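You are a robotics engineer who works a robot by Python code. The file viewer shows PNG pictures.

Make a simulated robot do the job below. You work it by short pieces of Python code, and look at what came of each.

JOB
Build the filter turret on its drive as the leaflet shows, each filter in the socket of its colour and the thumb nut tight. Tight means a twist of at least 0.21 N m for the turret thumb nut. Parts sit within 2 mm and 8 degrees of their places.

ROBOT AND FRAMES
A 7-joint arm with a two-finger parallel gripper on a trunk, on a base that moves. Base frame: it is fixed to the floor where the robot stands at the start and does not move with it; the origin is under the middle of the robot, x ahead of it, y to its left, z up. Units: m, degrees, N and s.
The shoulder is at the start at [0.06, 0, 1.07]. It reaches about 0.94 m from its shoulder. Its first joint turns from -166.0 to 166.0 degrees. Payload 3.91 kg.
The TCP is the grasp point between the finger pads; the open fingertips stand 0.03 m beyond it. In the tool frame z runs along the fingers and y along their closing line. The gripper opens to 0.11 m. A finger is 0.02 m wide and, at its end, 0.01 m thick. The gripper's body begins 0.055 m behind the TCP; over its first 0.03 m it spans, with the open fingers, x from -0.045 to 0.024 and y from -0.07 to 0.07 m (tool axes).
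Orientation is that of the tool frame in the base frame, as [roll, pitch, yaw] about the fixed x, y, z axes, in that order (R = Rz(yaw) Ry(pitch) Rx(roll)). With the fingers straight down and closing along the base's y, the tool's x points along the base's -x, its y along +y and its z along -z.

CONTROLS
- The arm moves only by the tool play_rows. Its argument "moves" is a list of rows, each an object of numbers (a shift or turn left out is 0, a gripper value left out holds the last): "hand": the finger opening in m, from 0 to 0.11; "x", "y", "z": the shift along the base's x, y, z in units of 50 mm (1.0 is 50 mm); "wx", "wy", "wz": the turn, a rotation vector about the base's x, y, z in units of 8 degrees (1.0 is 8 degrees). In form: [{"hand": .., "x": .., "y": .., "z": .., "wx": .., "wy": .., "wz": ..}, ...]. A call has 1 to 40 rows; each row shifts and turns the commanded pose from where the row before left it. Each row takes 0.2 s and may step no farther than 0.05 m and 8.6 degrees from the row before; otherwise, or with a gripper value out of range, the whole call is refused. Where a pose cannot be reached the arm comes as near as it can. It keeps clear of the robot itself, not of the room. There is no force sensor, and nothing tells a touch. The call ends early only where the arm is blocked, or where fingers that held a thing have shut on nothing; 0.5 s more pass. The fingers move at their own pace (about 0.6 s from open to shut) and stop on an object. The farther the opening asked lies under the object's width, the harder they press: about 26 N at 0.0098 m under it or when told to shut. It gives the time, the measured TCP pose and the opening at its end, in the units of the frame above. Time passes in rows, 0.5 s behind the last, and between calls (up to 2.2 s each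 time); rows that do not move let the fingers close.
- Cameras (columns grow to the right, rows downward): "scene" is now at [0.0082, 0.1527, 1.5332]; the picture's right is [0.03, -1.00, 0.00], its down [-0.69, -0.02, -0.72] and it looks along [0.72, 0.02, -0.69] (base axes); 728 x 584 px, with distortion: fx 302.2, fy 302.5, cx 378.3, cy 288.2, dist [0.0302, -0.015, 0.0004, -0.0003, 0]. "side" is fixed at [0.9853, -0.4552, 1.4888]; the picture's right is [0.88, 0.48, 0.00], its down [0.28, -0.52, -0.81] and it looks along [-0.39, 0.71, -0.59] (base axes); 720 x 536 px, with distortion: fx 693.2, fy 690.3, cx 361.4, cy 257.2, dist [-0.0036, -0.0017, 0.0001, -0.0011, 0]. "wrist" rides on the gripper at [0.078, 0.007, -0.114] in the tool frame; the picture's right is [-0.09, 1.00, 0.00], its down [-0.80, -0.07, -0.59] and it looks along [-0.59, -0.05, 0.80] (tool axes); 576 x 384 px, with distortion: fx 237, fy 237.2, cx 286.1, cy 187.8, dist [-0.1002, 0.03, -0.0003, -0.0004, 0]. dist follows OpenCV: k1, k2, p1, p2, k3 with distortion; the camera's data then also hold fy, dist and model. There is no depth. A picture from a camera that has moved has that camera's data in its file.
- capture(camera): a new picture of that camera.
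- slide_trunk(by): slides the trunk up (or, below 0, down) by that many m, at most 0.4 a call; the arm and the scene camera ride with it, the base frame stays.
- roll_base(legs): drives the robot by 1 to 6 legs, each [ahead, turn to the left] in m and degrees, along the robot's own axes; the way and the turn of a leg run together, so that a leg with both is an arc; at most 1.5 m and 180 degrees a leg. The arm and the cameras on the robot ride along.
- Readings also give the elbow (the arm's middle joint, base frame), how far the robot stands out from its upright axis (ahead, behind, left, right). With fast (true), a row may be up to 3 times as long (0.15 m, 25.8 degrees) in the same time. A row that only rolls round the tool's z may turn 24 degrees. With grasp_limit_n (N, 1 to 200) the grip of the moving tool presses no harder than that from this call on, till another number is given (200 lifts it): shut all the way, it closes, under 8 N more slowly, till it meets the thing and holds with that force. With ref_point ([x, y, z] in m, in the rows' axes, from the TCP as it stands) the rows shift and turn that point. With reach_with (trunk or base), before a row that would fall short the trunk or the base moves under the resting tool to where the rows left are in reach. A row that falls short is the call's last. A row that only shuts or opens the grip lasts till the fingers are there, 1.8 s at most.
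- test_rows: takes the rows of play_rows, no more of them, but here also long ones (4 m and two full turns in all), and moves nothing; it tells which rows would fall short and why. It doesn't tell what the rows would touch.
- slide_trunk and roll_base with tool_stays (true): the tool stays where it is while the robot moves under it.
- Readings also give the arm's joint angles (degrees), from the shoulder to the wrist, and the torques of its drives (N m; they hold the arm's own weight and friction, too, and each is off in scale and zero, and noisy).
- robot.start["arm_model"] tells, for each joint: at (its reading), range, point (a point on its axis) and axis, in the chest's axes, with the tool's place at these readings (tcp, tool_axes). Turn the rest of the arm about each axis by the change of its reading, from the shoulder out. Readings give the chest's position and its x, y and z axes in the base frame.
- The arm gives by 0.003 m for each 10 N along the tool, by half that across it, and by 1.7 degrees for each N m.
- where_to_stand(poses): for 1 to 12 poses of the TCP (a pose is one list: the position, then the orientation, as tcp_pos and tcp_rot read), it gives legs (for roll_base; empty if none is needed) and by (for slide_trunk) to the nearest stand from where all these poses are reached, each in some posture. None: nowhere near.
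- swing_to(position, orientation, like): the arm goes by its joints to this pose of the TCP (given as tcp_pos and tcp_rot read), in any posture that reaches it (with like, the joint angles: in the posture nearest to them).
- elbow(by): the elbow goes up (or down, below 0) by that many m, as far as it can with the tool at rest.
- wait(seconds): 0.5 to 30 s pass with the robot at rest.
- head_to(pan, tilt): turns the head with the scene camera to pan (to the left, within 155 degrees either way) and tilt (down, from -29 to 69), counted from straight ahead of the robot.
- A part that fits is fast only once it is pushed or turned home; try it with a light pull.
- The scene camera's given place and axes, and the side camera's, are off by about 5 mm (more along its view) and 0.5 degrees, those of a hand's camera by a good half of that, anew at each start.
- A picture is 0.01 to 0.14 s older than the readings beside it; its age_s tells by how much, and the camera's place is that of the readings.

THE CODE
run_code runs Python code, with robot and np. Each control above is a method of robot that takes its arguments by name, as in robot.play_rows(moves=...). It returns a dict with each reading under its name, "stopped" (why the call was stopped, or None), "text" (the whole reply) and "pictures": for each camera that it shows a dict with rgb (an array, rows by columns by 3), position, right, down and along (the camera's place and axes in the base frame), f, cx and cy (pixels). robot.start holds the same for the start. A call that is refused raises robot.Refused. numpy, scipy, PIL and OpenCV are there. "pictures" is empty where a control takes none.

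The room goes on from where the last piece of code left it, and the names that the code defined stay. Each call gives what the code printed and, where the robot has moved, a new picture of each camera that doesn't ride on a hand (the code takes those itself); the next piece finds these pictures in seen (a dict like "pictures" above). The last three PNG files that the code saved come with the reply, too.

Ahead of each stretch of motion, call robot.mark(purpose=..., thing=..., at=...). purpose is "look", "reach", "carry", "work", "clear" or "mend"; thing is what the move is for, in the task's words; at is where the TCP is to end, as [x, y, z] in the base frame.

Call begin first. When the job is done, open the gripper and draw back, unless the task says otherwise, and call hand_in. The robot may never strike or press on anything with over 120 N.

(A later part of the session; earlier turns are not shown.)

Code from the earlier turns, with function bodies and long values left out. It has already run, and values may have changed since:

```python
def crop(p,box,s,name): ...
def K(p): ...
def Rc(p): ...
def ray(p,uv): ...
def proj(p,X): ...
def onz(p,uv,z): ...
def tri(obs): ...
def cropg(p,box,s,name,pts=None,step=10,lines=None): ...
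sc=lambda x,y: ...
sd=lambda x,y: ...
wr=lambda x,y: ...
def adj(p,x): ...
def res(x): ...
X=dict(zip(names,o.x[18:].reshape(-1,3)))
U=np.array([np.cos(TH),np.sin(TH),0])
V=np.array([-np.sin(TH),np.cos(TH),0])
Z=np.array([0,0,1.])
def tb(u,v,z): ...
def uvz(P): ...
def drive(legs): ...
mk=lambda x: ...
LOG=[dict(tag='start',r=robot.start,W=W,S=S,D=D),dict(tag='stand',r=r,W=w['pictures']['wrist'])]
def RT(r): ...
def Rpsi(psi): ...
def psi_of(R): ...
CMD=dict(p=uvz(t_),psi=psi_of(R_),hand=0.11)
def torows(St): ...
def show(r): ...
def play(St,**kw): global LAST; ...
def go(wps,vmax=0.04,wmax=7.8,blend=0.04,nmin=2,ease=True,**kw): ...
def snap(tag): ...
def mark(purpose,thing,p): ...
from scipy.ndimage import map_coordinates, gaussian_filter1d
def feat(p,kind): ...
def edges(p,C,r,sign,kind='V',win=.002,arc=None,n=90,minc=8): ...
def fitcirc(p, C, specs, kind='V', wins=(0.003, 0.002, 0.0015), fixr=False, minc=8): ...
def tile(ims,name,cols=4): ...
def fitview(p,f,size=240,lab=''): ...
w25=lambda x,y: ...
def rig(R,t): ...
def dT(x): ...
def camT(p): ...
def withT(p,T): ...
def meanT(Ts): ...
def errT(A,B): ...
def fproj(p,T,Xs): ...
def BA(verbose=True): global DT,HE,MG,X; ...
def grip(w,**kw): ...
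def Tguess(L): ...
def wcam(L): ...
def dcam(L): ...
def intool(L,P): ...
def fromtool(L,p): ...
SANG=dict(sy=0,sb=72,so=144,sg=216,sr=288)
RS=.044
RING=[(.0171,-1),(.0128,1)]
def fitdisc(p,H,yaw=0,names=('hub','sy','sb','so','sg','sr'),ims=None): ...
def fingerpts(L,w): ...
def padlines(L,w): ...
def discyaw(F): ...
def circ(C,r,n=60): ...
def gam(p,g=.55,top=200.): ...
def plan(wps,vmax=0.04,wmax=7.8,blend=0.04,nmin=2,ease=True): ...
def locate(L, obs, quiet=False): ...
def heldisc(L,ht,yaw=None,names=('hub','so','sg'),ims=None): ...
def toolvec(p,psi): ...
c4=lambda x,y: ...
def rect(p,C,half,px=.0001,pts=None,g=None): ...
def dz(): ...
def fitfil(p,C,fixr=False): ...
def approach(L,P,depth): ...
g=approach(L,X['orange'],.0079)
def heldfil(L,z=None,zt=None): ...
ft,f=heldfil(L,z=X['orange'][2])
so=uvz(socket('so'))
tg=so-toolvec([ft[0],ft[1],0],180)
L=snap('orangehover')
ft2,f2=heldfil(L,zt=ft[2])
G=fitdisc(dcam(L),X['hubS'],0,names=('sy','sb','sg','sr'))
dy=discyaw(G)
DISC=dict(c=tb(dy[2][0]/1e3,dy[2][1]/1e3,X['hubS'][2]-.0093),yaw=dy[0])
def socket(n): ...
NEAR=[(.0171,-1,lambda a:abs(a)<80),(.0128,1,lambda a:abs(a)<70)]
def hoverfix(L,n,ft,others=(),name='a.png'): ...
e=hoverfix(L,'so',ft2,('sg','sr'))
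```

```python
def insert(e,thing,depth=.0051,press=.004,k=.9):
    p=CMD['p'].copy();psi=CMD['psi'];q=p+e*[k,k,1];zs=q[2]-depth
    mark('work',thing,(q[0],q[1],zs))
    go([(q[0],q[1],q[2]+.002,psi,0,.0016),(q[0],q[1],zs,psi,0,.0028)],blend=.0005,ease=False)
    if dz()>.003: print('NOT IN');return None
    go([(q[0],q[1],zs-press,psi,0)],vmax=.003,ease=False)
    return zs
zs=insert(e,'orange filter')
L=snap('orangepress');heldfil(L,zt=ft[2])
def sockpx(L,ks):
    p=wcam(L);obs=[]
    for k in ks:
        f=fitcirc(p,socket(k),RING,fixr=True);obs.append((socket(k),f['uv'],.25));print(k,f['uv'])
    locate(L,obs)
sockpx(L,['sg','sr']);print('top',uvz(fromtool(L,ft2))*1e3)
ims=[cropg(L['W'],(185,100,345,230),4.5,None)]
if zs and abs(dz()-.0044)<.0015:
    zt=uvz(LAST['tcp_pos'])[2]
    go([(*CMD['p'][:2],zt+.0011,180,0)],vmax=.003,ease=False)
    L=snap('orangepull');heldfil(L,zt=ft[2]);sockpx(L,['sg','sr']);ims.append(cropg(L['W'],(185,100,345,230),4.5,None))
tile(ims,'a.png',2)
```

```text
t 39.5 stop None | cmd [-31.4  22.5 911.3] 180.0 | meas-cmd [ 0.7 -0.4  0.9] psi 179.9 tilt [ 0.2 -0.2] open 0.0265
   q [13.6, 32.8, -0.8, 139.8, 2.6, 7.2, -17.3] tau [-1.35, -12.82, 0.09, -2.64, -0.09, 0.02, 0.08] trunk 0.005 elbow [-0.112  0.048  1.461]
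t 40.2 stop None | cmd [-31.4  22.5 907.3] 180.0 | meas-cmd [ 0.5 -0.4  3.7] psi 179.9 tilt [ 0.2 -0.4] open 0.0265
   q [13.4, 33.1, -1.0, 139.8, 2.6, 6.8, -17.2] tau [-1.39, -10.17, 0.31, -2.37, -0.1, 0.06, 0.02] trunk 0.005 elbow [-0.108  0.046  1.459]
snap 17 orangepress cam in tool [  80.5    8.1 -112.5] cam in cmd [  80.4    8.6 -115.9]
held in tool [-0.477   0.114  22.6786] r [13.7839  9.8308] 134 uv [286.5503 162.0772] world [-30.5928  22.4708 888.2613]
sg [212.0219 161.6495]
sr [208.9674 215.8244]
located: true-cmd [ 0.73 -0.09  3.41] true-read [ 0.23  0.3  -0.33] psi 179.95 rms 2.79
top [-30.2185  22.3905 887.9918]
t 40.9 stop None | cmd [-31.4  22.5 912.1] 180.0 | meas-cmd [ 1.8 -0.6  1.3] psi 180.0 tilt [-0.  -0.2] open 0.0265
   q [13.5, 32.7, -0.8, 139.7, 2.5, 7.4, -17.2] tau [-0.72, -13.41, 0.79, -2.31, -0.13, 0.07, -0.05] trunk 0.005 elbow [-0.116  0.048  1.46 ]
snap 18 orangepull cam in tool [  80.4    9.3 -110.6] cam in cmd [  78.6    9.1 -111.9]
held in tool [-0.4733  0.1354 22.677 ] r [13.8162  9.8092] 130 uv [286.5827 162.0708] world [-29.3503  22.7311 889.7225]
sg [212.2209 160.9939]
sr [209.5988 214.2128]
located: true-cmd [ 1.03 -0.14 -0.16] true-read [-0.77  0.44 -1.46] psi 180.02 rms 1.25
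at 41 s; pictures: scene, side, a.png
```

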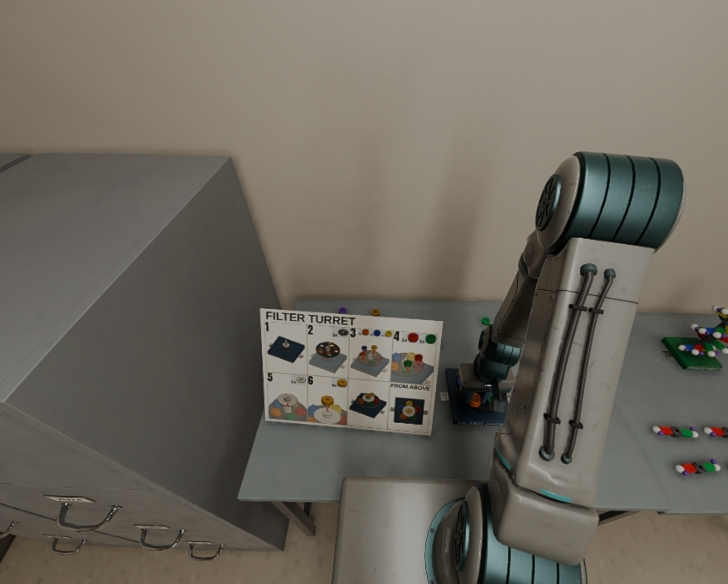

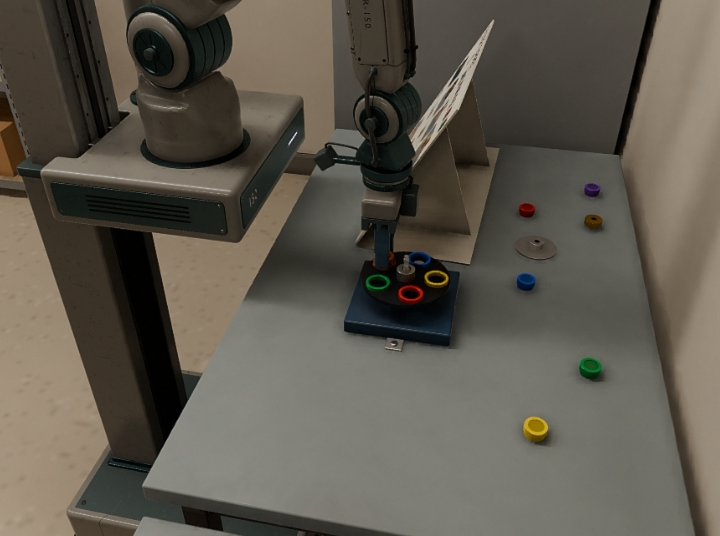

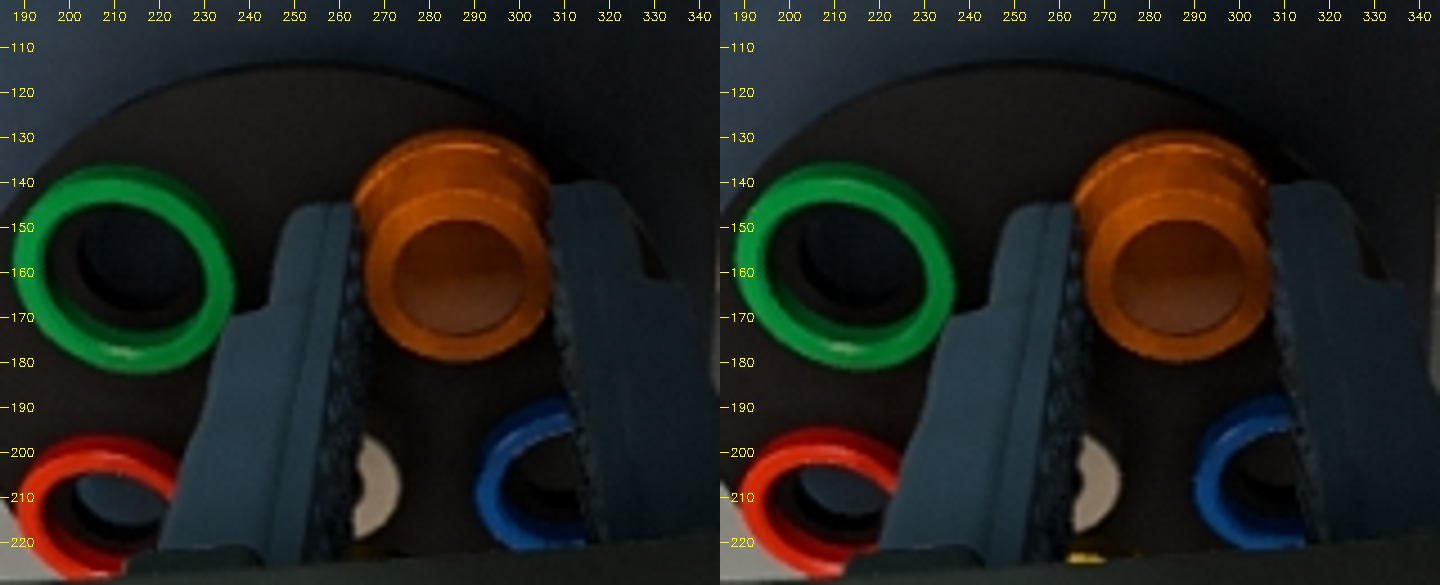

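```python
go([(*CMD['p'][:2],0.9140,180,0)],vmax=.003,ease=False,nmin=1)
L=snap('orangepull2');heldfil(L,zt=ft[2]);sockpx(L,['sg','sr'])
def prof(Li):
    a=feat(Li['W'],'V')[120:185,283:290].mean(1);g=gaussian_filter1d(np.interp(np.arange(0,64,.05),np.arange(65),a),12,order=1)
    return 120+g[:300].argmax()*.05
print([(LOG[i]['tag'],prof(LOG[i])) for i in (16,17,18,19)])
for i in (16,17,18,19):
    p=dcam(LOG[i]);print(i,[np.round(fitcirc(p,socket(k),RING,fixr=True)['uv'],2) for k in ('sg','sr','sy')])
tile([cropg(LOG[i]['W'],(250,115,325,190),6,None) for i in (17,18,19)],'a.png',3)
```

```text
t 41.5 stop None | cmd [-31.4  22.5 914. ] 180.0 | meas-cmd [ 0.6  0.5 -0.6] psi 180.0 tilt [-0.  -0.1] open 0.0265
   q [13.5, 32.5, -0.8, 139.8, 2.5, 7.6, -17.2] tau [-1.58, -14.15, 0.31, -2.43, -0.08, 0.15, 0.04] trunk 0.005 elbow [-0.112  0.047  1.46 ]
snap 19 orangepull2 cam in tool [  80.5    7.7 -111.6] cam in cmd [  79.9    8.4 -111. ]
held in tool [-0.4808  0.1221 22.6768] r [13.7734  9.814 ] 133 uv [286.5634 162.0827] world [-30.7429  23.125  890.1233]
sg [212.6467 159.9579]
sr [210.174  212.8314]
located: true-cmd [ 0.82 -0.05 -0.35] true-read [ 0.25 -0.59  0.25] psi 180.07 rms 0.86
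[('orangehover', np.float64(134.95)), ('orangepress', np.float64(131.15)), ('orangepull', np.float64(131.4)), ('orangepull2', np.float64(130.75))]
16 [array([377.56, 281.49]), array([410.52, 292.75]), array([436.06, 277.2 ])]
17 [array([377.16, 281.28]), array([410.04, 291.6 ]), array([435.68, 276.16])]
18 [array([377.34, 281.38]), array([410.26, 292.65]), array([435.96, 277.28])]
19 [array([377.36, 281.4 ]), array([410.21, 292.91]), array([436.08, 277.54])]
at 42 s; pictures: scene, side, a.png
```

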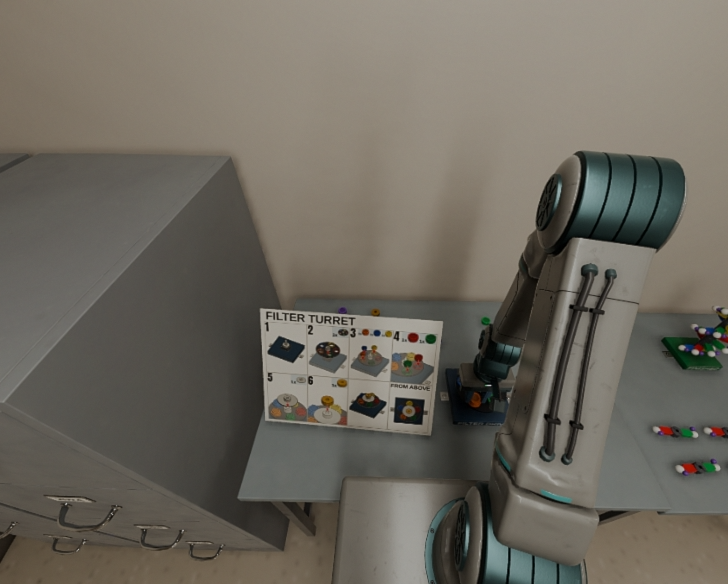

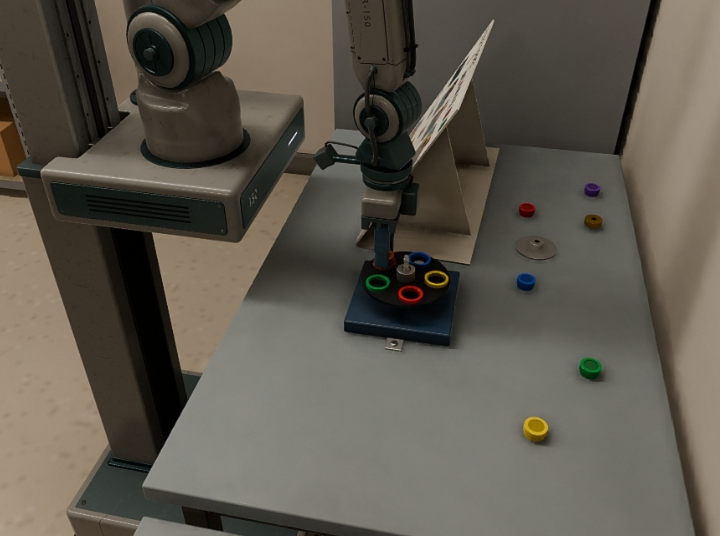

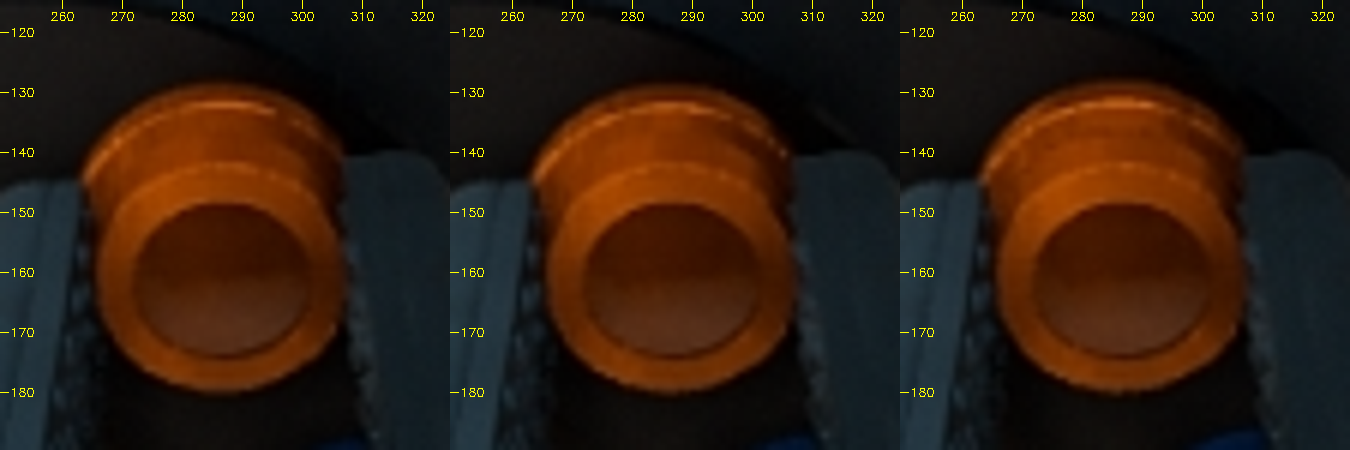

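```python
go([(*CMD['p'][:2],0.9156,180,0)],vmax=.003,ease=False,nmin=1)
L=snap('orangepull3');heldfil(L,zt=ft[2]);sockpx(L,['sg','sr'])
print([(LOG[i]['tag'],prof(LOG[i])) for i in (17,18,19,20)])
for i in (16,17,18,19,20):
    p=dcam(LOG[i]);print(i,[np.round(fitcirc(p,socket(k),RING,fixr=True)['uv'],2) for k in ('sg','sr','sy')])
tile([cropg(LOG[i]['W'],(250,115,325,190),6,None) for i in (18,19,20)],'a.png',3)
```

```text
t 42.1 stop None | cmd [-31.4  22.5 915.6] 180.0 | meas-cmd [ 1.3 -0.3  0.9] psi 180.0 tilt [-0.  -0.2] open 0.0265
   q [13.4, 32.2, -0.9, 139.7, 2.6, 7.9, -17.2] tau [-0.59, -14.13, 0.56, -2.43, -0.1, 0.05, 0.04] trunk 0.005 elbow [-0.114  0.046  1.463]
snap 20 orangepull3 cam in tool [  79.2    8.3 -110.5] cam in cmd [  77.9    8.4 -111.4]
held in tool [-0.4736  0.1453 22.6771] r [13.8286  9.8265] 132 uv [286.598 162.07 ] world [-29.2684  22.6251 892.7637]
sg [213.2772 157.8725]
sr [209.9114 210.6011]
located: true-cmd [1.43 0.01 0.1 ] true-read [ 0.18  0.32 -0.8 ] psi 180.04 rms 2.09
[('orangepress', np.float64(131.15)), ('orangepull', np.float64(131.4)), ('orangepull2', np.float64(130.75)), ('orangepull3', np.float64(126.6))]
16 [array([377.56, 281.49]), array([410.52, 292.75]), array([436.06, 277.2 ])]
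17 [array([377.16, 281.28]), array([410.04, 291.6 ]), array([435.68, 276.16])]
18 [array([377.34, 281.38]), array([410.26, 292.65]), array([435.96, 277.28])]
19 [array([377.36, 281.4 ]), array([410.21, 292.91]), array([436.08, 277.54])]
20 [array([377.23, 281.24]), array([409.91, 292.92]), array([435.95, 277.72])]
at 42 s; pictures: scene, side, a.png
```

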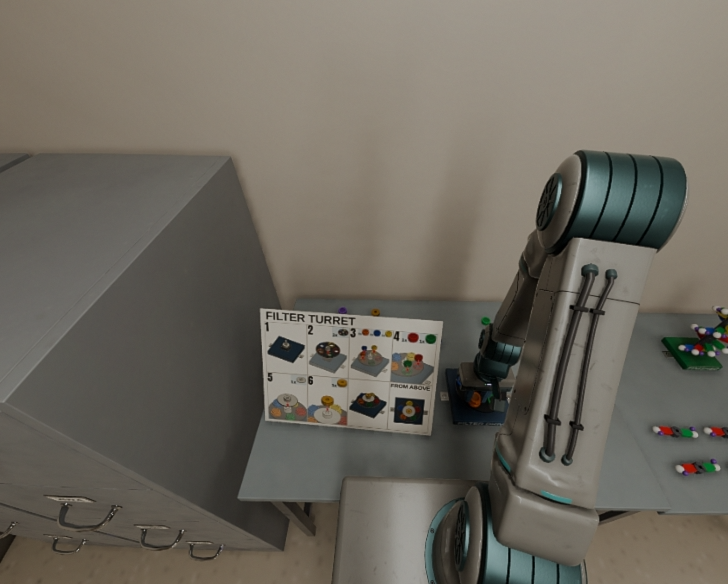

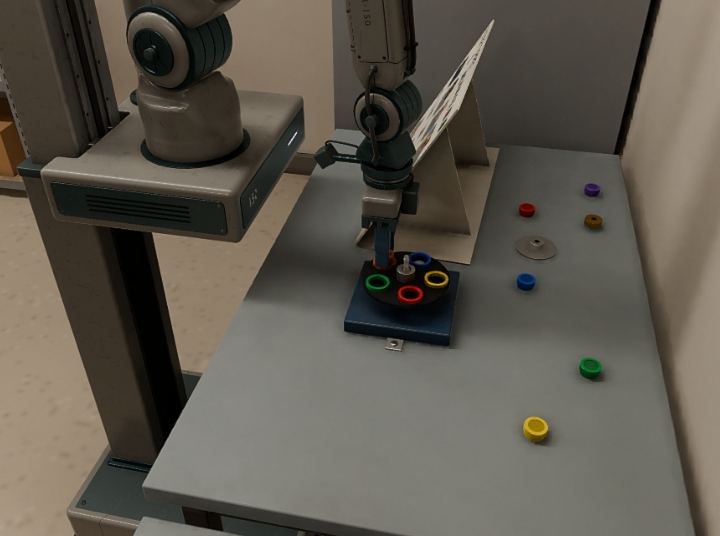

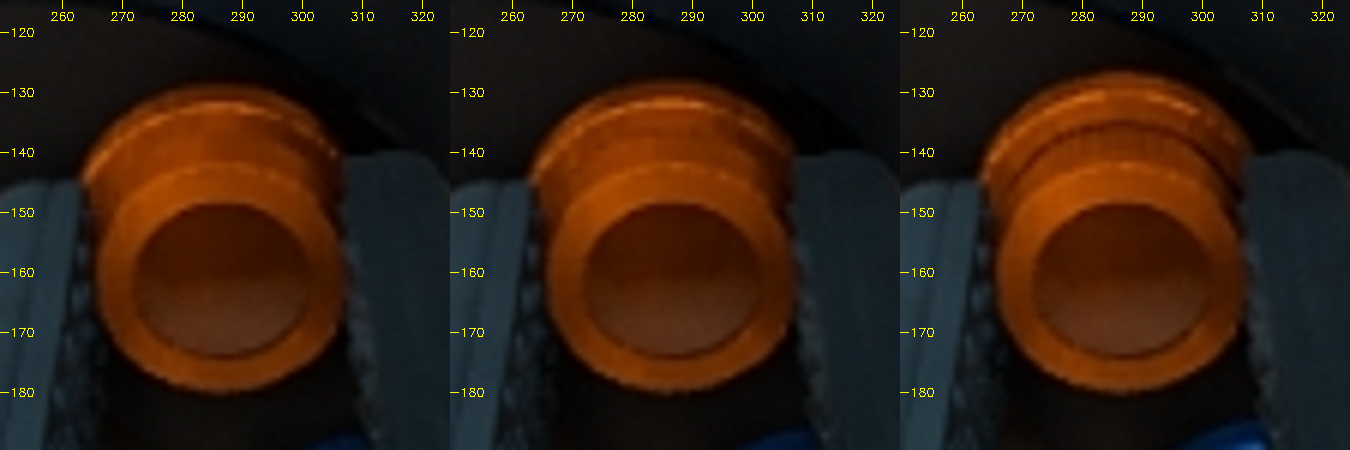

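```python
mark('mend','orange filter',(*CMD['p'][:2],0.9115))
go([(-0.0318,0.0224,0.9195,180,0)],vmax=.003,ease=False)
L=snap('orangeclear');ft2,f2=heldfil(L,zt=ft[2])
def updisc(L,names):
    G=fitdisc(dcam(L),X['hubS'],0,names=names);dy=discyaw(G);print('disc',dy);return dy
dy=updisc(L,('sy','sg','sr'));dy0=updisc(LOG[16],('sy','sg','sr'))
DISC['yaw']=.42+dy[0]-dy0[0]
e=hoverfix(L,'so',ft2,('sg','sr'),'b.png')
zs=insert(e,'orange filter',press=.008)
L=snap('orangepress2');heldfil(L,zt=ft[2]);print(prof(L))
p=dcam(L);print([np.round(fitcirc(p,socket(k),RING,fixr=True)['uv'],2) for k in ('sg','sr','sy')])
tile([cropg(LOG[i]['W'],(250,115,325,190),6,None) for i in (17,18,-1)],'a.png',3)
```

```text
t 42.9 stop None | cmd [-31.8  22.4 919.5] 180.0 | meas-cmd [1.6 0.8 0. ] psi 180.0 tilt [ 0.1 -0.2] open 0.0265
   q [13.4, 31.4, -0.9, 139.9, 2.5, 8.5, -17.1] tau [-1.48, -13.66, -0.24, -2.83, -0.05, 0.19, 0.02] trunk 0.005 elbow [-0.118  0.048  1.463]
snap 21 orangeclear cam in tool [  79.6    8.6 -111.6] cam in cmd [  78.2    9.8 -111.4]
held in tool [-0.4778  0.1199 22.6773] r [13.815  9.812] 134 uv [286.5596 162.0785] world [-29.6393  23.5757 896.1888]
   sy [ 49.5  -4.4 879.8] d [-0.05 -0.47] [17.1 12.8] 176 0.23 [435.94 277.72]
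   sg [-30.7 -29.1 879.8] d [-0.63  0.64] [17.1 12.8] 177 0.27 [377.23 281.24]
   sr [ 18.2 -45.9 879.8] d [-0.88 -0.09] [17.1 12.8] 180 0.3 [409.92 292.92]
disc (np.float64(-0.8789571278516944), np.float64(1.0021615393257015), array([ 5.3384, -3.7349]))
   sy [ 49.5  -3.2 879.8] d [-0.02  0.75] [17.1 12.8] 179 0.23 [436.06 277.21]
   sg [-30.1 -29.6 879.8] d [-0.06  0.17] [17.1 12.8] 178 0.25 [377.56 281.49]
   sr [ 19.  -45.3 879.8] d [-0.13  0.47] [17.1 12.8] 179 0.29 [410.52 292.75]
disc (np.float64(0.2910773076976785), np.float64(1.0021466393770397), array([ 5.3236, -3.4488]))
sg [0.18 1.   0.  ] 176
sr [0.1  0.96 0.  ] 113
so [-0.33  1.22  0.  ] 50
located: true-cmd [ 1.48  0.24 -0.44] true-read [-0.12 -0.52 -0.44] psi 179.96 rms 0.57
socket - filter bottom [-0.2003 -0.0588 -2.329 ]
t 43.9 stop None | cmd [-32.   22.3 912.1] 180.0 | meas-cmd [1.2 0.8 0.6] psi 180.0 tilt [ 0.1 -0.2] open 0.0265
   q [13.5, 32.8, -0.9, 139.8, 2.5, 7.1, -17.1] tau [-1.33, -13.58, 0.76, -1.81, 0.0, 0.11, 0.08] trunk 0.005 elbow [-0.112  0.047  1.461]
t 44.6 stop None | cmd [-32.   22.3 904.1] 180.0 | meas-cmd [0.4 0.3 5.6] psi 180.0 tilt [ 0.4 -0.3] open 0.0265
   q [13.5, 33.2, -0.9, 139.7, 2.5, 6.7, -17.1] tau [-0.18, -6.98, -0.62, -1.92, -0.24, -0.24, -0.03] trunk 0.005 elbow [-0.107  0.049  1.459]
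snap 22 orangepress2 cam in tool [  79.8    7.9 -113.6] cam in cmd [  80.2    8.8 -118.6]
held in tool [-0.6772  0.115  22.6811] r [13.8723  9.8606] 125 uv [286.5796 162.3408] world [-30.8069  22.6416 887.4227]
131.3
[array([377.28, 281.48]), array([410.17, 291.48]), array([435.74, 275.93])]
at 45 s; pictures: scene, side, b.png, a.png
```

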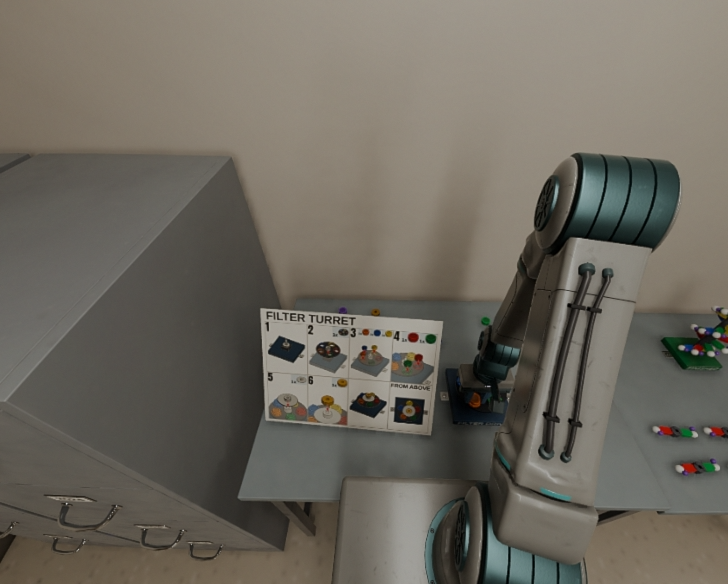

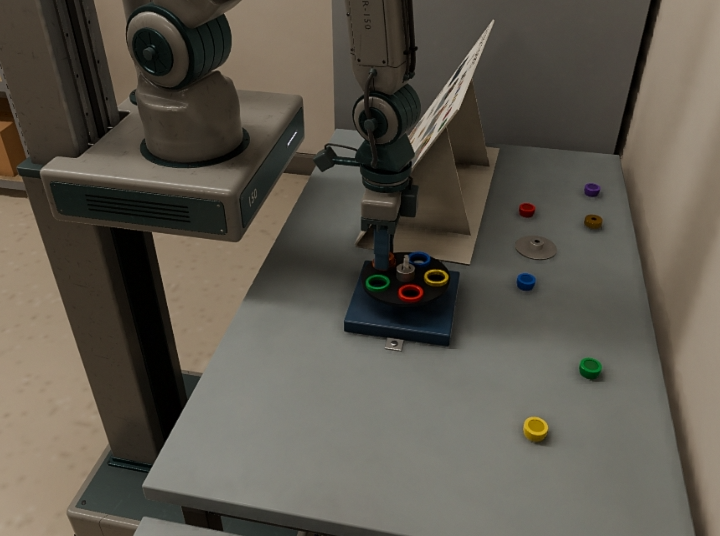

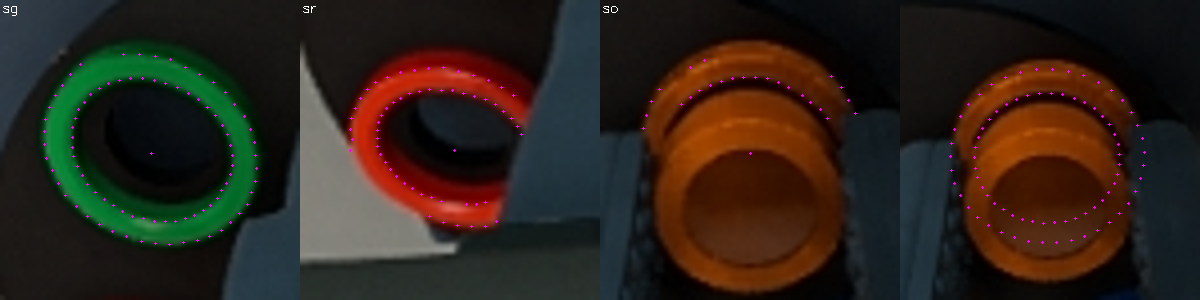

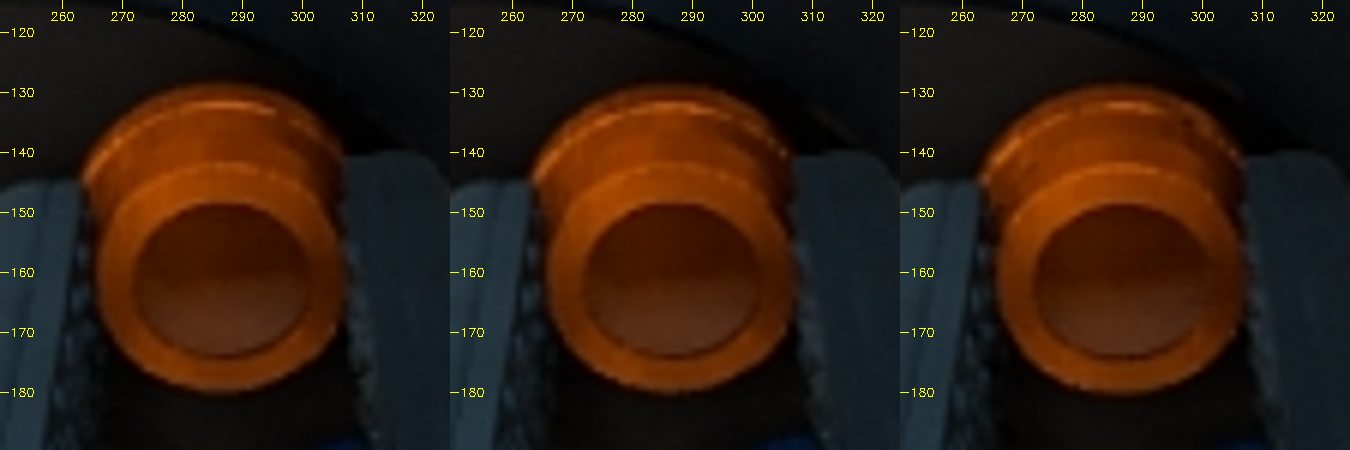

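```python
go([(*CMD['p'][:2],0.9148,180,0)],vmax=.004,ease=False)
L=snap('orangepull4');heldfil(L,zt=ft[2]);sockpx(L,['sg','sr']);print(prof(L))
p=dcam(L);print([np.round(fitcirc(p,socket(k),RING,fixr=True)['uv'],2) for k in ('sg','sr','sy')])
tile([cropg(LOG[i]['W'],(250,115,325,190),6,None) for i in (18,19,-1)],'a.png',3)
```

```text
t 45.5 stop None | cmd [-32.   22.3 914.8] 180.0 | meas-cmd [ 0.6 -0.4  0.1] psi 179.9 tilt [ 0.1 -0.2] open 0.0265
   q [13.5, 32.2, -0.8, 139.9, 2.5, 7.8, -17.1] tau [-1.1, -13.29, -0.05, -2.22, -0.09, 0.14, 0.06] trunk 0.005 elbow [-0.115  0.049  1.462]
snap 23 orangepull4 cam in tool [  77.4    7.4 -113.8] cam in cmd [  77.1    7.5 -113.7]
held in tool [-0.6646  0.074  22.6776] r [13.8414  9.8292] 129 uv [286.515  162.3321] world [-29.6282  21.8033 892.6552]
sg [213.0928 159.2299]
sr [210.6532 211.777 ]
located: true-cmd [ 0.92  0.31 -0.04] true-read [ 0.35  0.69 -0.14] psi 179.88 rms 0.99
130.2
[array([377.34, 281.38]), array([410.23, 292.84]), array([435.99, 277.42])]
at 46 s; pictures: scene, side, a.png
```

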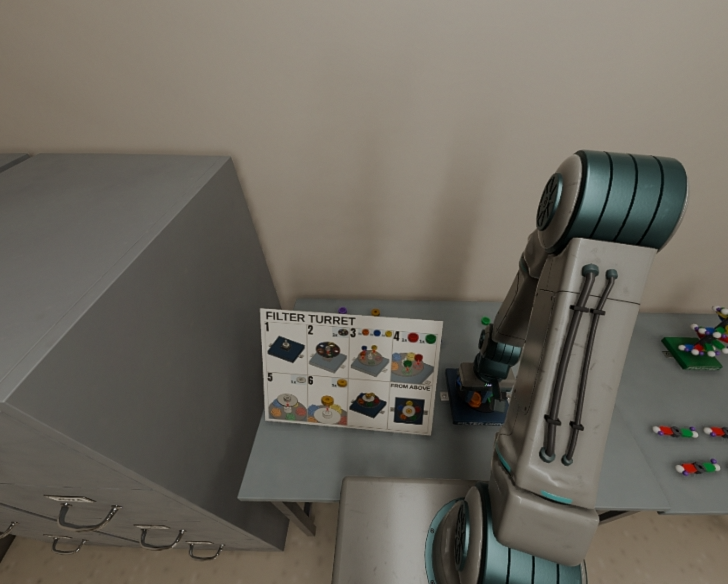

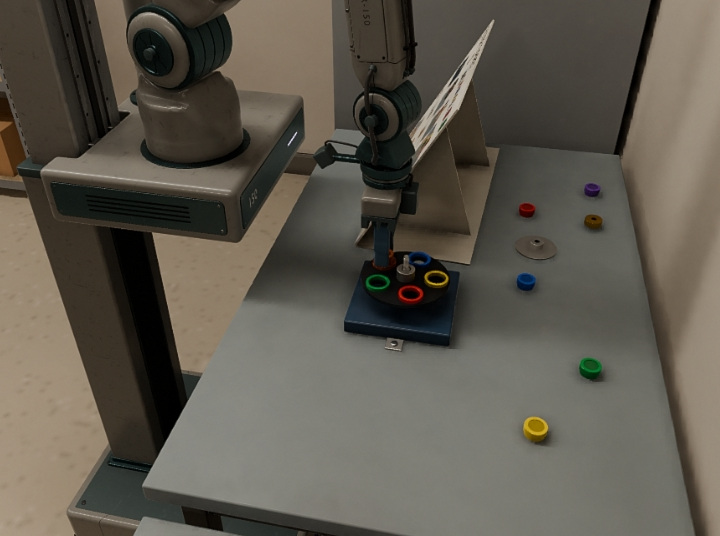

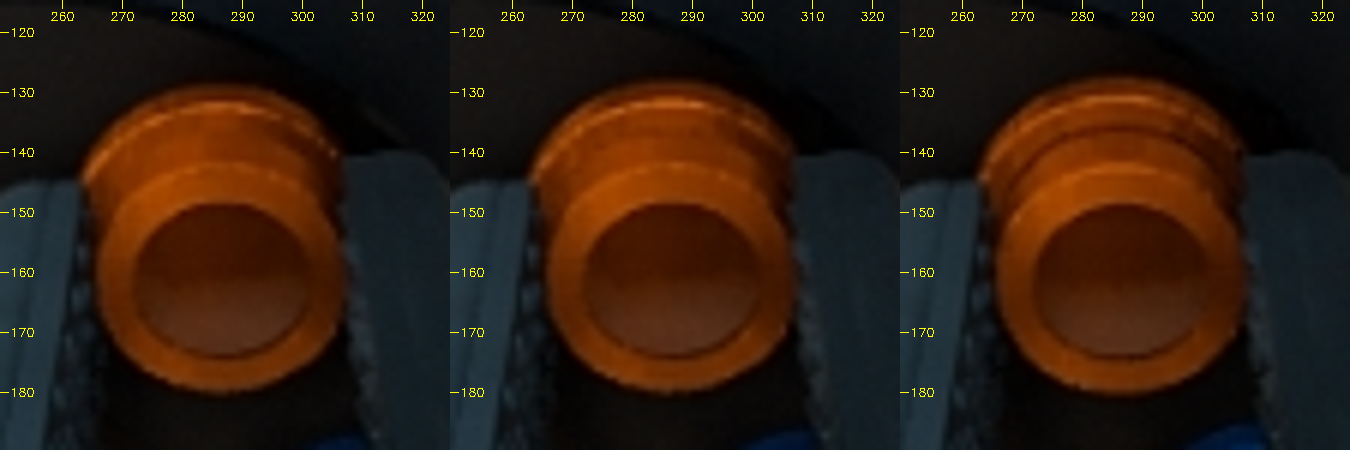

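```python
from scipy.spatial import cKDTree
lBR=np.array([-.098,.131,.821]);lTR=uvz(X['lTR']);ev=np.array([.028,.422,0])
s1,s2=np.meshgrid(np.linspace(0,1,80),np.linspace(0,1,110))
LEAF=(lBR+s1.reshape(-1,1)*(lTR-lBR)+s2.reshape(-1,1)*ev)
lb=uvz(X['lbackR'])
tri_=np.array([lBR+a*(lTR-lBR)*.75+b*(lb-lBR)+c*ev for a in np.linspace(0,1,25) for b in np.linspace(0,1,25) if a+b<=1 for c in (.15,.2,.8,.85)])
LT=cKDTree(np.r_[LEAF,tri_])
SHO=uvz(np.array(LAST['chest position'])+.06*np.array(LAST['chest axes'][0]))
def clearance(St):
    best={}
    St=np.concatenate([np.linspace(a,b,3) for a,b in zip(St[:-1],St[1:])])
    for s in St:
        tv=lambda p:s[:3]+toolvec(p,s[3])
        w=s[:3]+[0,0,.205];d=SHO-w;D_=np.linalg.norm(d);hd=np.r_[d[:2]/np.linalg.norm(d[:2]),0]
        a=np.arccos(np.clip((D_**2+.352**2-.382**2)/(2*D_*.352),-1,1))+np.arcsin(d[2]/D_)+np.radians(5)
        fd=hd*np.cos(a)+np.array([0,0,np.sin(a)])
        parts=dict(fore=([w+fd*t for t in np.linspace(0,.3,16)],.048),wrist=([tv([0,0,-z]) for z in np.linspace(.12,.2,5)],.045),
          cam=([tv([.088,.007,-.127]),tv([.06,.007,-.127])],.023),
          body=([tv([x,y,-z]) for x in (-.024,0,.024) for y in np.linspace(-.07,.07,15) for z in (.055,.07,.085,.1)]+[tv([-.047,y,-z]) for y in (-.017,0,.017) for z in (.055,.08,.11)],.002),
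          fing=([tv([0,y,z]) for y in (-.025,0,.025) for z in (-.05,-.02,.0,.03)],.015))
        for k,(P,rad) in parts.items():
            P=np.array(P);c=LT.query(P)[0].min()-rad;best[k]=min(best.get(k,9),c)
            best['wall']=min(best.get('wall',9),.365-P[:,0].max()-rad)
    return {k:round(float(v)*1e3) for k,v in best.items()}
pu,pv=CMD['p'][:2]
mark('work','orange filter',(pu,pv,0.9115))
go([(pu,pv,0.9102,180,0)],vmax=.003,ease=False)
mark('clear','orange filter',(pu,pv,0.96))
grip(0.036)
fb=uvz(X['blue'])
St=plan([(pu,pv,0.925,180,0.036,.02),(pu+.004,pv,0.968,186,0.044),(.10,.025,0.965,220,0.044),(fb[0],fb[1],0.93,240,0.044),(fb[0],fb[1],0.876,240,0.044)],vmax=.035,blend=.03)
c=clearance(St);print(c,len(St));assert min(c.values())>18
mark('reach','blue filter',(fb[0],fb[1],0.8563))
play(St)
L=snap('preblue')
f=fitfil(wcam(L),X['blue']);print(uvz(f['C'])*1e3,fb*1e3,f['r'],f['n'])
cropg(L['W'],(0,0,576,384),2,'a.png',step=20,pts=f['E'])
cropg(gam(L['D'],.7),(340,210,470,320),8,'b.png')
```

```text
t 46.2 stop None | cmd [-32.   22.3 910.2] 180.0 | meas-cmd [ 0.7 -0.2  0.7] psi 179.9 tilt [ 0.2 -0.2] open 0.0265
   q [13.6, 33.0, -0.8, 139.7, 2.4, 7.1, -17.2] tau [-1.51, -13.38, 0.28, -2.27, -0.07, 0.07, 0.08] trunk 0.005 elbow [-0.112  0.045  1.458]
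t 46.8 stop None | cmd [-32.   22.3 910.2] 180.0 | meas-cmd [ 0.8 -0.1  0.7] psi 179.9 tilt [ 0.2 -0.2] open 0.0368
   q [13.6, 32.9, -0.8, 139.8, 2.5, 7.1, -17.1] tau [-1.1, -13.37, 0.54, -2.45, -0.07, 0.07, -0.02] trunk 0.005 elbow [-0.111  0.047  1.461]
{'fore': 67, 'wall': 110, 'wrist': 51, 'cam': 94, 'body': 22, 'fing': 61} 14
t 49.9 stop None | cmd [180.3  81.9 876. ] 240.0 | meas-cmd [0.7 1.2 1.4] psi 239.8 tilt [ 0.09 -0.05] open 0.0444
   q [9.1, 51.6, 9.6, 99.8, -15.4, 29.8, -50.0] tau [-0.58, -20.11, 1.62, -5.51, -0.17, -0.02, 0.0] trunk 0.005 elbow [-0.021  0.058  1.365]
snap 24 preblue cam in tool [  79.6    7.5 -111.9] cam in cmd [  78.1    7.9 -113.3]
[181.1805  83.5066 834.2008] [180.3219  81.8521 834.2008] [0.0138 0.0097] 139
at 50 s; pictures: scene, side, a.png, b.png
```

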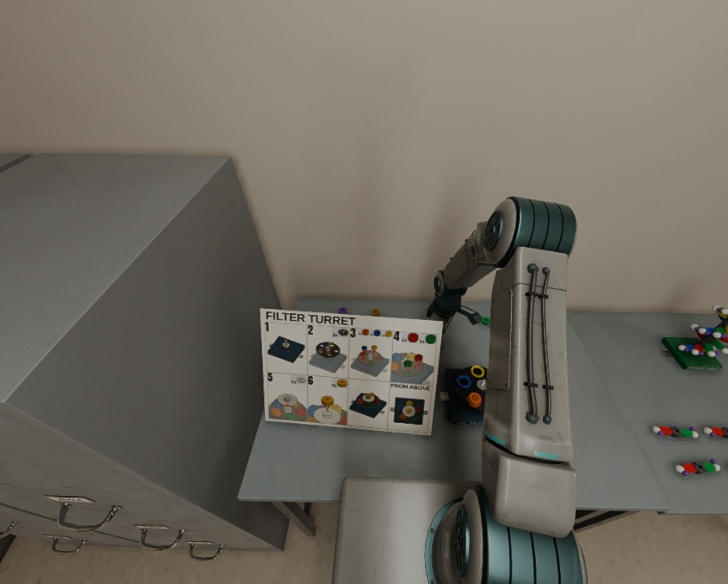

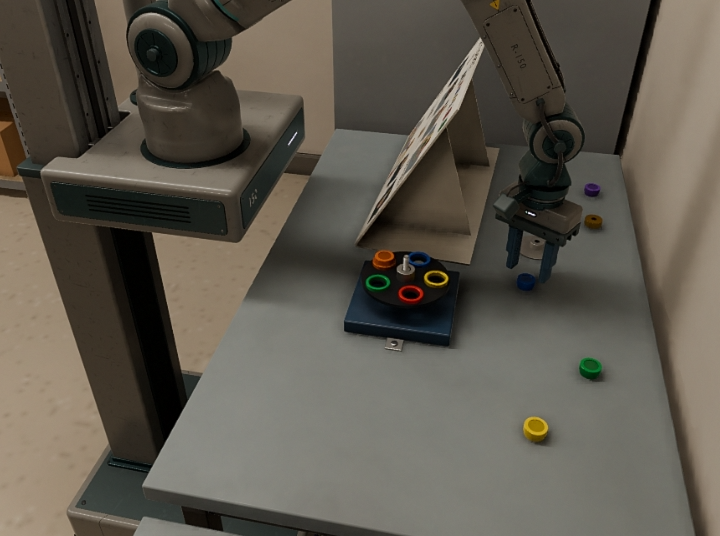

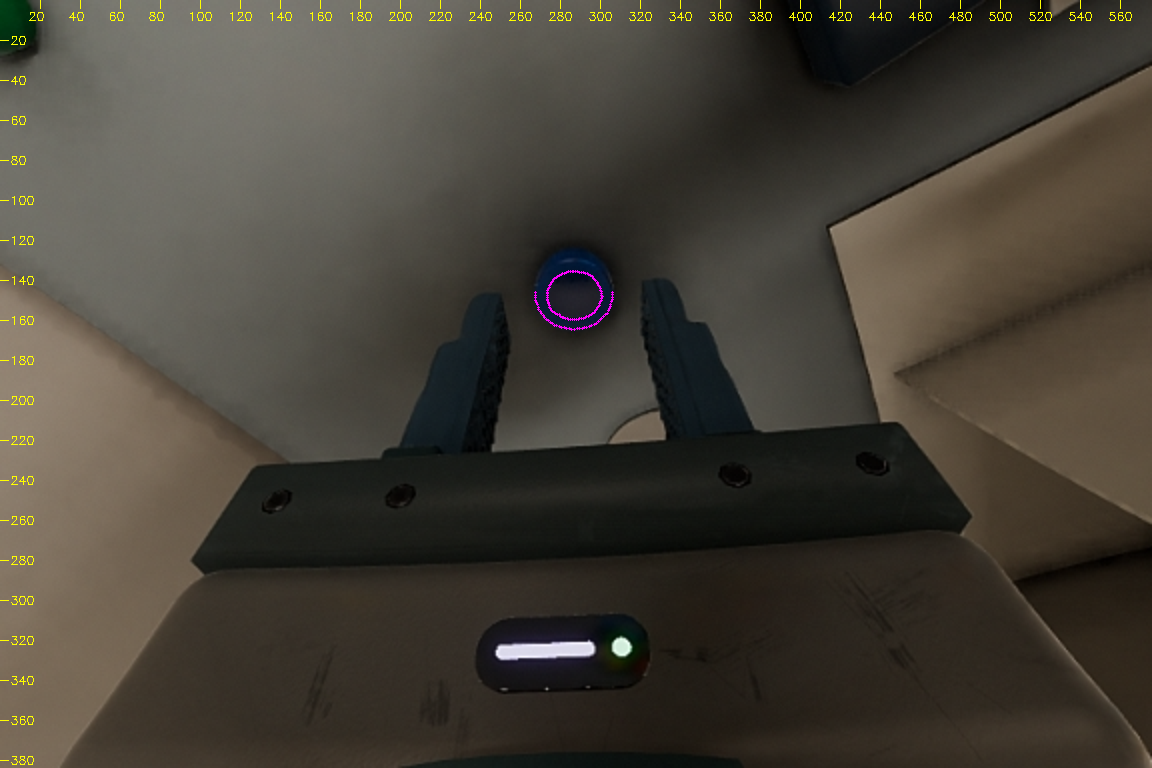

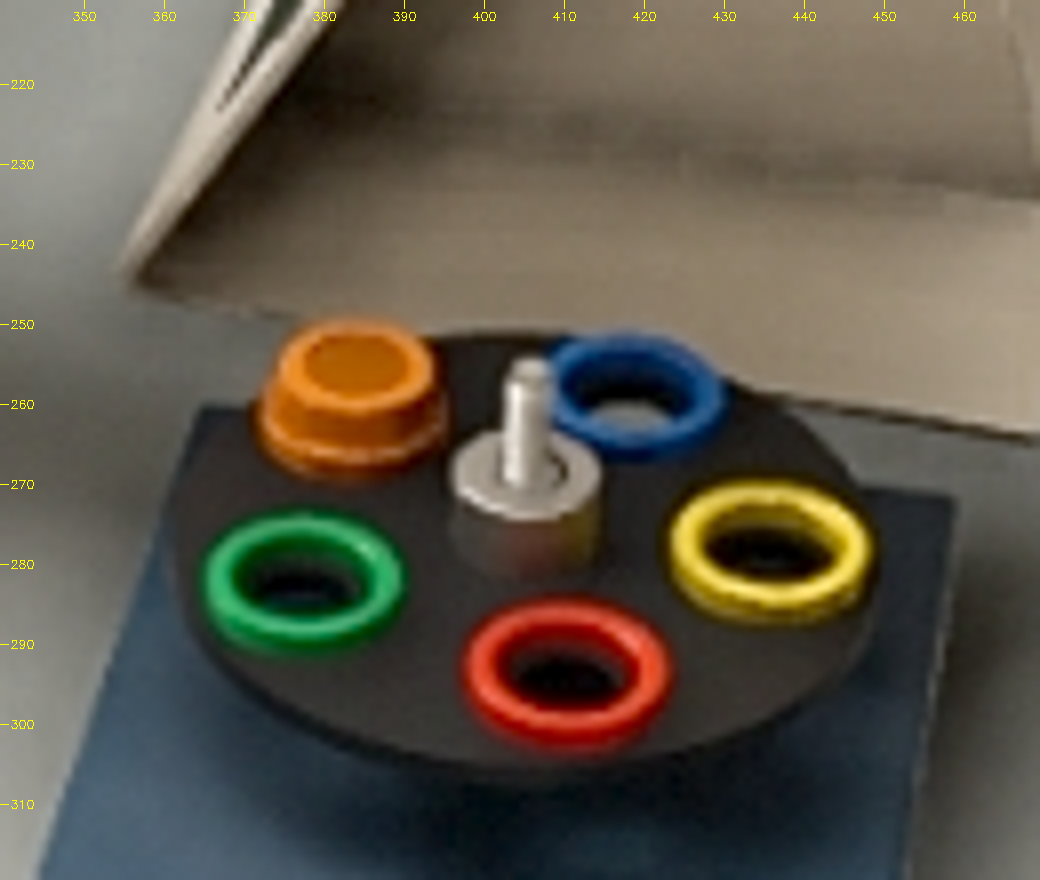

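```python
dy=updisc(L,('sy','sg','sr'));DISC['yaw']=dy[0]+.13;DISC['c']=tb(dy[2][0]/1e3,dy[2][1]/1e3-.0003,DISC['c'][2])
def axis_z(p,uv,C):
    d=ray(p,uv);t=(C[:2]-p['position'][:2])@d[:2]/(d[:2]@d[:2]);Q=p['position']+t*d;return Q[2],np.linalg.norm(Q[:2]-C[:2])
def seated(L,n):
    C=socket(n)+.0093*Z;f=fitfil(dcam(L),C);z,miss=axis_z(dcam(L),f['uv'],C);print(n,'filter top z',round(z*1e3,1),'lateral',round(miss*1e3,1),'hub top',round(X['hubS'][2]*1e3,1),f['n'])
seated(L,'so')
def pick(L,n,thing,depth=.008,ztop=None):
    f=fitfil(wcam(L),X[n]);g=approach(L,f['C'],depth);psi=CMD['psi'];w=CMD['hand']
    mark('reach',thing,g)
    go([(g[0],g[1],g[2]+.011,psi,w),(*g,psi,w)],vmax=.01,blend=.004)
    grip(0.0)
    L=snap(n+'grip');ft,f=heldfil(L,z=X[n][2]);return g,ft,f,L
g,ft,f,L=pick(L,'blue','blue filter')
im0=cropg(gam(L['W']),(235,115,340,215),6,None,pts=f['E'])
assert abs(LAST['opening']-.0268)<.002 and abs(ft[0])<.003
sk=uvz(socket('sb'));tg=sk-toolvec([ft[0],ft[1],0],255)-[.0006,0,0];tg[2]=sk[2]+ft[2]+.0143+.0035
St=plan([(g[0],g[1],g[2]+.02,240,0,.014),(g[0]-.02,g[1]-.02,0.945,245,0),(.08,.03,0.95,255,0),(tg[0],tg[1],0.948,255,0),(*tg,255,0,.014)],vmax=.028,blend=.03)
c=clearance(St);print(c,len(St));assert min(c.values())>18
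mark('carry','blue filter',(tg[0],tg[1],0.9115))
play(St)
L=snap('bluehover');ft2,f2=heldfil(L,zt=ft[2])
tile([im0,cropg(gam(L['W']),(170,30,410,240),3,None,pts=f2['E'])],'a.png',2)
e=hoverfix(L,'sb',ft2,('sg','sr','sy'),'b.png')
cropg(gam(L['D'],.7),(340,210,470,320),7,'c.png')
```

```text
sy [ 49.1  -3.6 879.8] d [-0.42  0.28] [17.1 12.8] 167 0.25 [435.74 277.37]
   sg [-30.4 -29.8 879.8] d [-0.3  -0.05] [17.1 12.8] 179 0.24 [377.37 281.56]
   sr [ 18.8 -45.6 879.8] d [-0.34  0.15] [17.1 12.8] 180 0.28 [410.34 292.87]
disc (np.float64(0.21445835368796712), np.float64(0.9998120260806308), array([ 5.0872, -3.8258]))
so filter top z 889.5 lateral 0.4 hub top 889.1 122
off [0.8212 1.2648 0.9385] goal [180.6057  82.6212 855.4499]
t 51.0 stop None | cmd [180.6  82.6 855.4] 240.0 | meas-cmd [-0.3  0.3 -0.6] psi 239.8 tilt [ 0.09 -0.05] open 0.0444
   q [8.7, 54.2, 9.0, 99.0, -15.9, 28.0, -49.6] tau [-0.81, -21.19, 1.63, -4.87, -0.12, -0.02, 0.0] trunk 0.005 elbow [-0.016  0.059  1.352]
t 52.0 stop None | cmd [180.6  82.6 855.4] 240.0 | meas-cmd [-0.2  0.3 -0.1] psi 239.8 tilt [ 0.04 -0.14] open 0.0264
   q [8.7, 54.2, 9.0, 98.9, -15.9, 28.1, -49.6] tau [-1.14, -21.04, 1.95, -5.02, -0.08, 0.06, 0.01] trunk 0.005 elbow [-0.016  0.059  1.352]
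snap 25 bluegrip cam in tool [  77.6    6.8 -112.8] cam in cmd [  77.2    7.6 -112.8]
held in tool [-0.0261  0.0348 21.135 ] r [13.49    9.5856] 137 uv [286.3798 162.713 ] world [181.3563  83.7245 834.2008]
{'fore': 50, 'wall': 110, 'wrist': 40, 'cam': 109, 'body': 34, 'fing': 65} 14
t 55.0 stop None | cmd [ 17.9  37.8 918.7] 255.0 | meas-cmd [ 0.2 -0.7  2.2] psi 254.9 tilt [-0.12 -0.07] open 0.0264
   q [19.7, 34.1, 10.8, 132.1, -23.2, 15.5, -63.7] tau [-1.62, -15.4, 0.86, -3.24, -0.15, 0.01, 0.05] trunk 0.005 elbow [-0.11   0.03   1.453]
snap 26 bluehover cam in tool [  78.1    8.6 -111.9] cam in cmd [  78.5    8.1 -114.3]
held in tool [ 0.1233  0.1351 21.1352] r [13.3627  9.471 ] 133 uv [286.5146 162.4998] world [ 17.6469  38.0157 899.3971]
sg [0.64 0.43 0.  ] 89
sr [0.43 0.62 0.  ] 118
sy [0.61 0.54 0.  ] 175
sb [0.27 0.36 0.  ] 51
located: true-cmd [-0.5  -0.16  1.89] true-read [-0.73  0.49 -0.32] psi 254.91 rms 0.4
socket - filter bottom [ 1.299   0.3078 -5.3906]
at 55 s; pictures: scene, side, a.png, b.png, c.png
```

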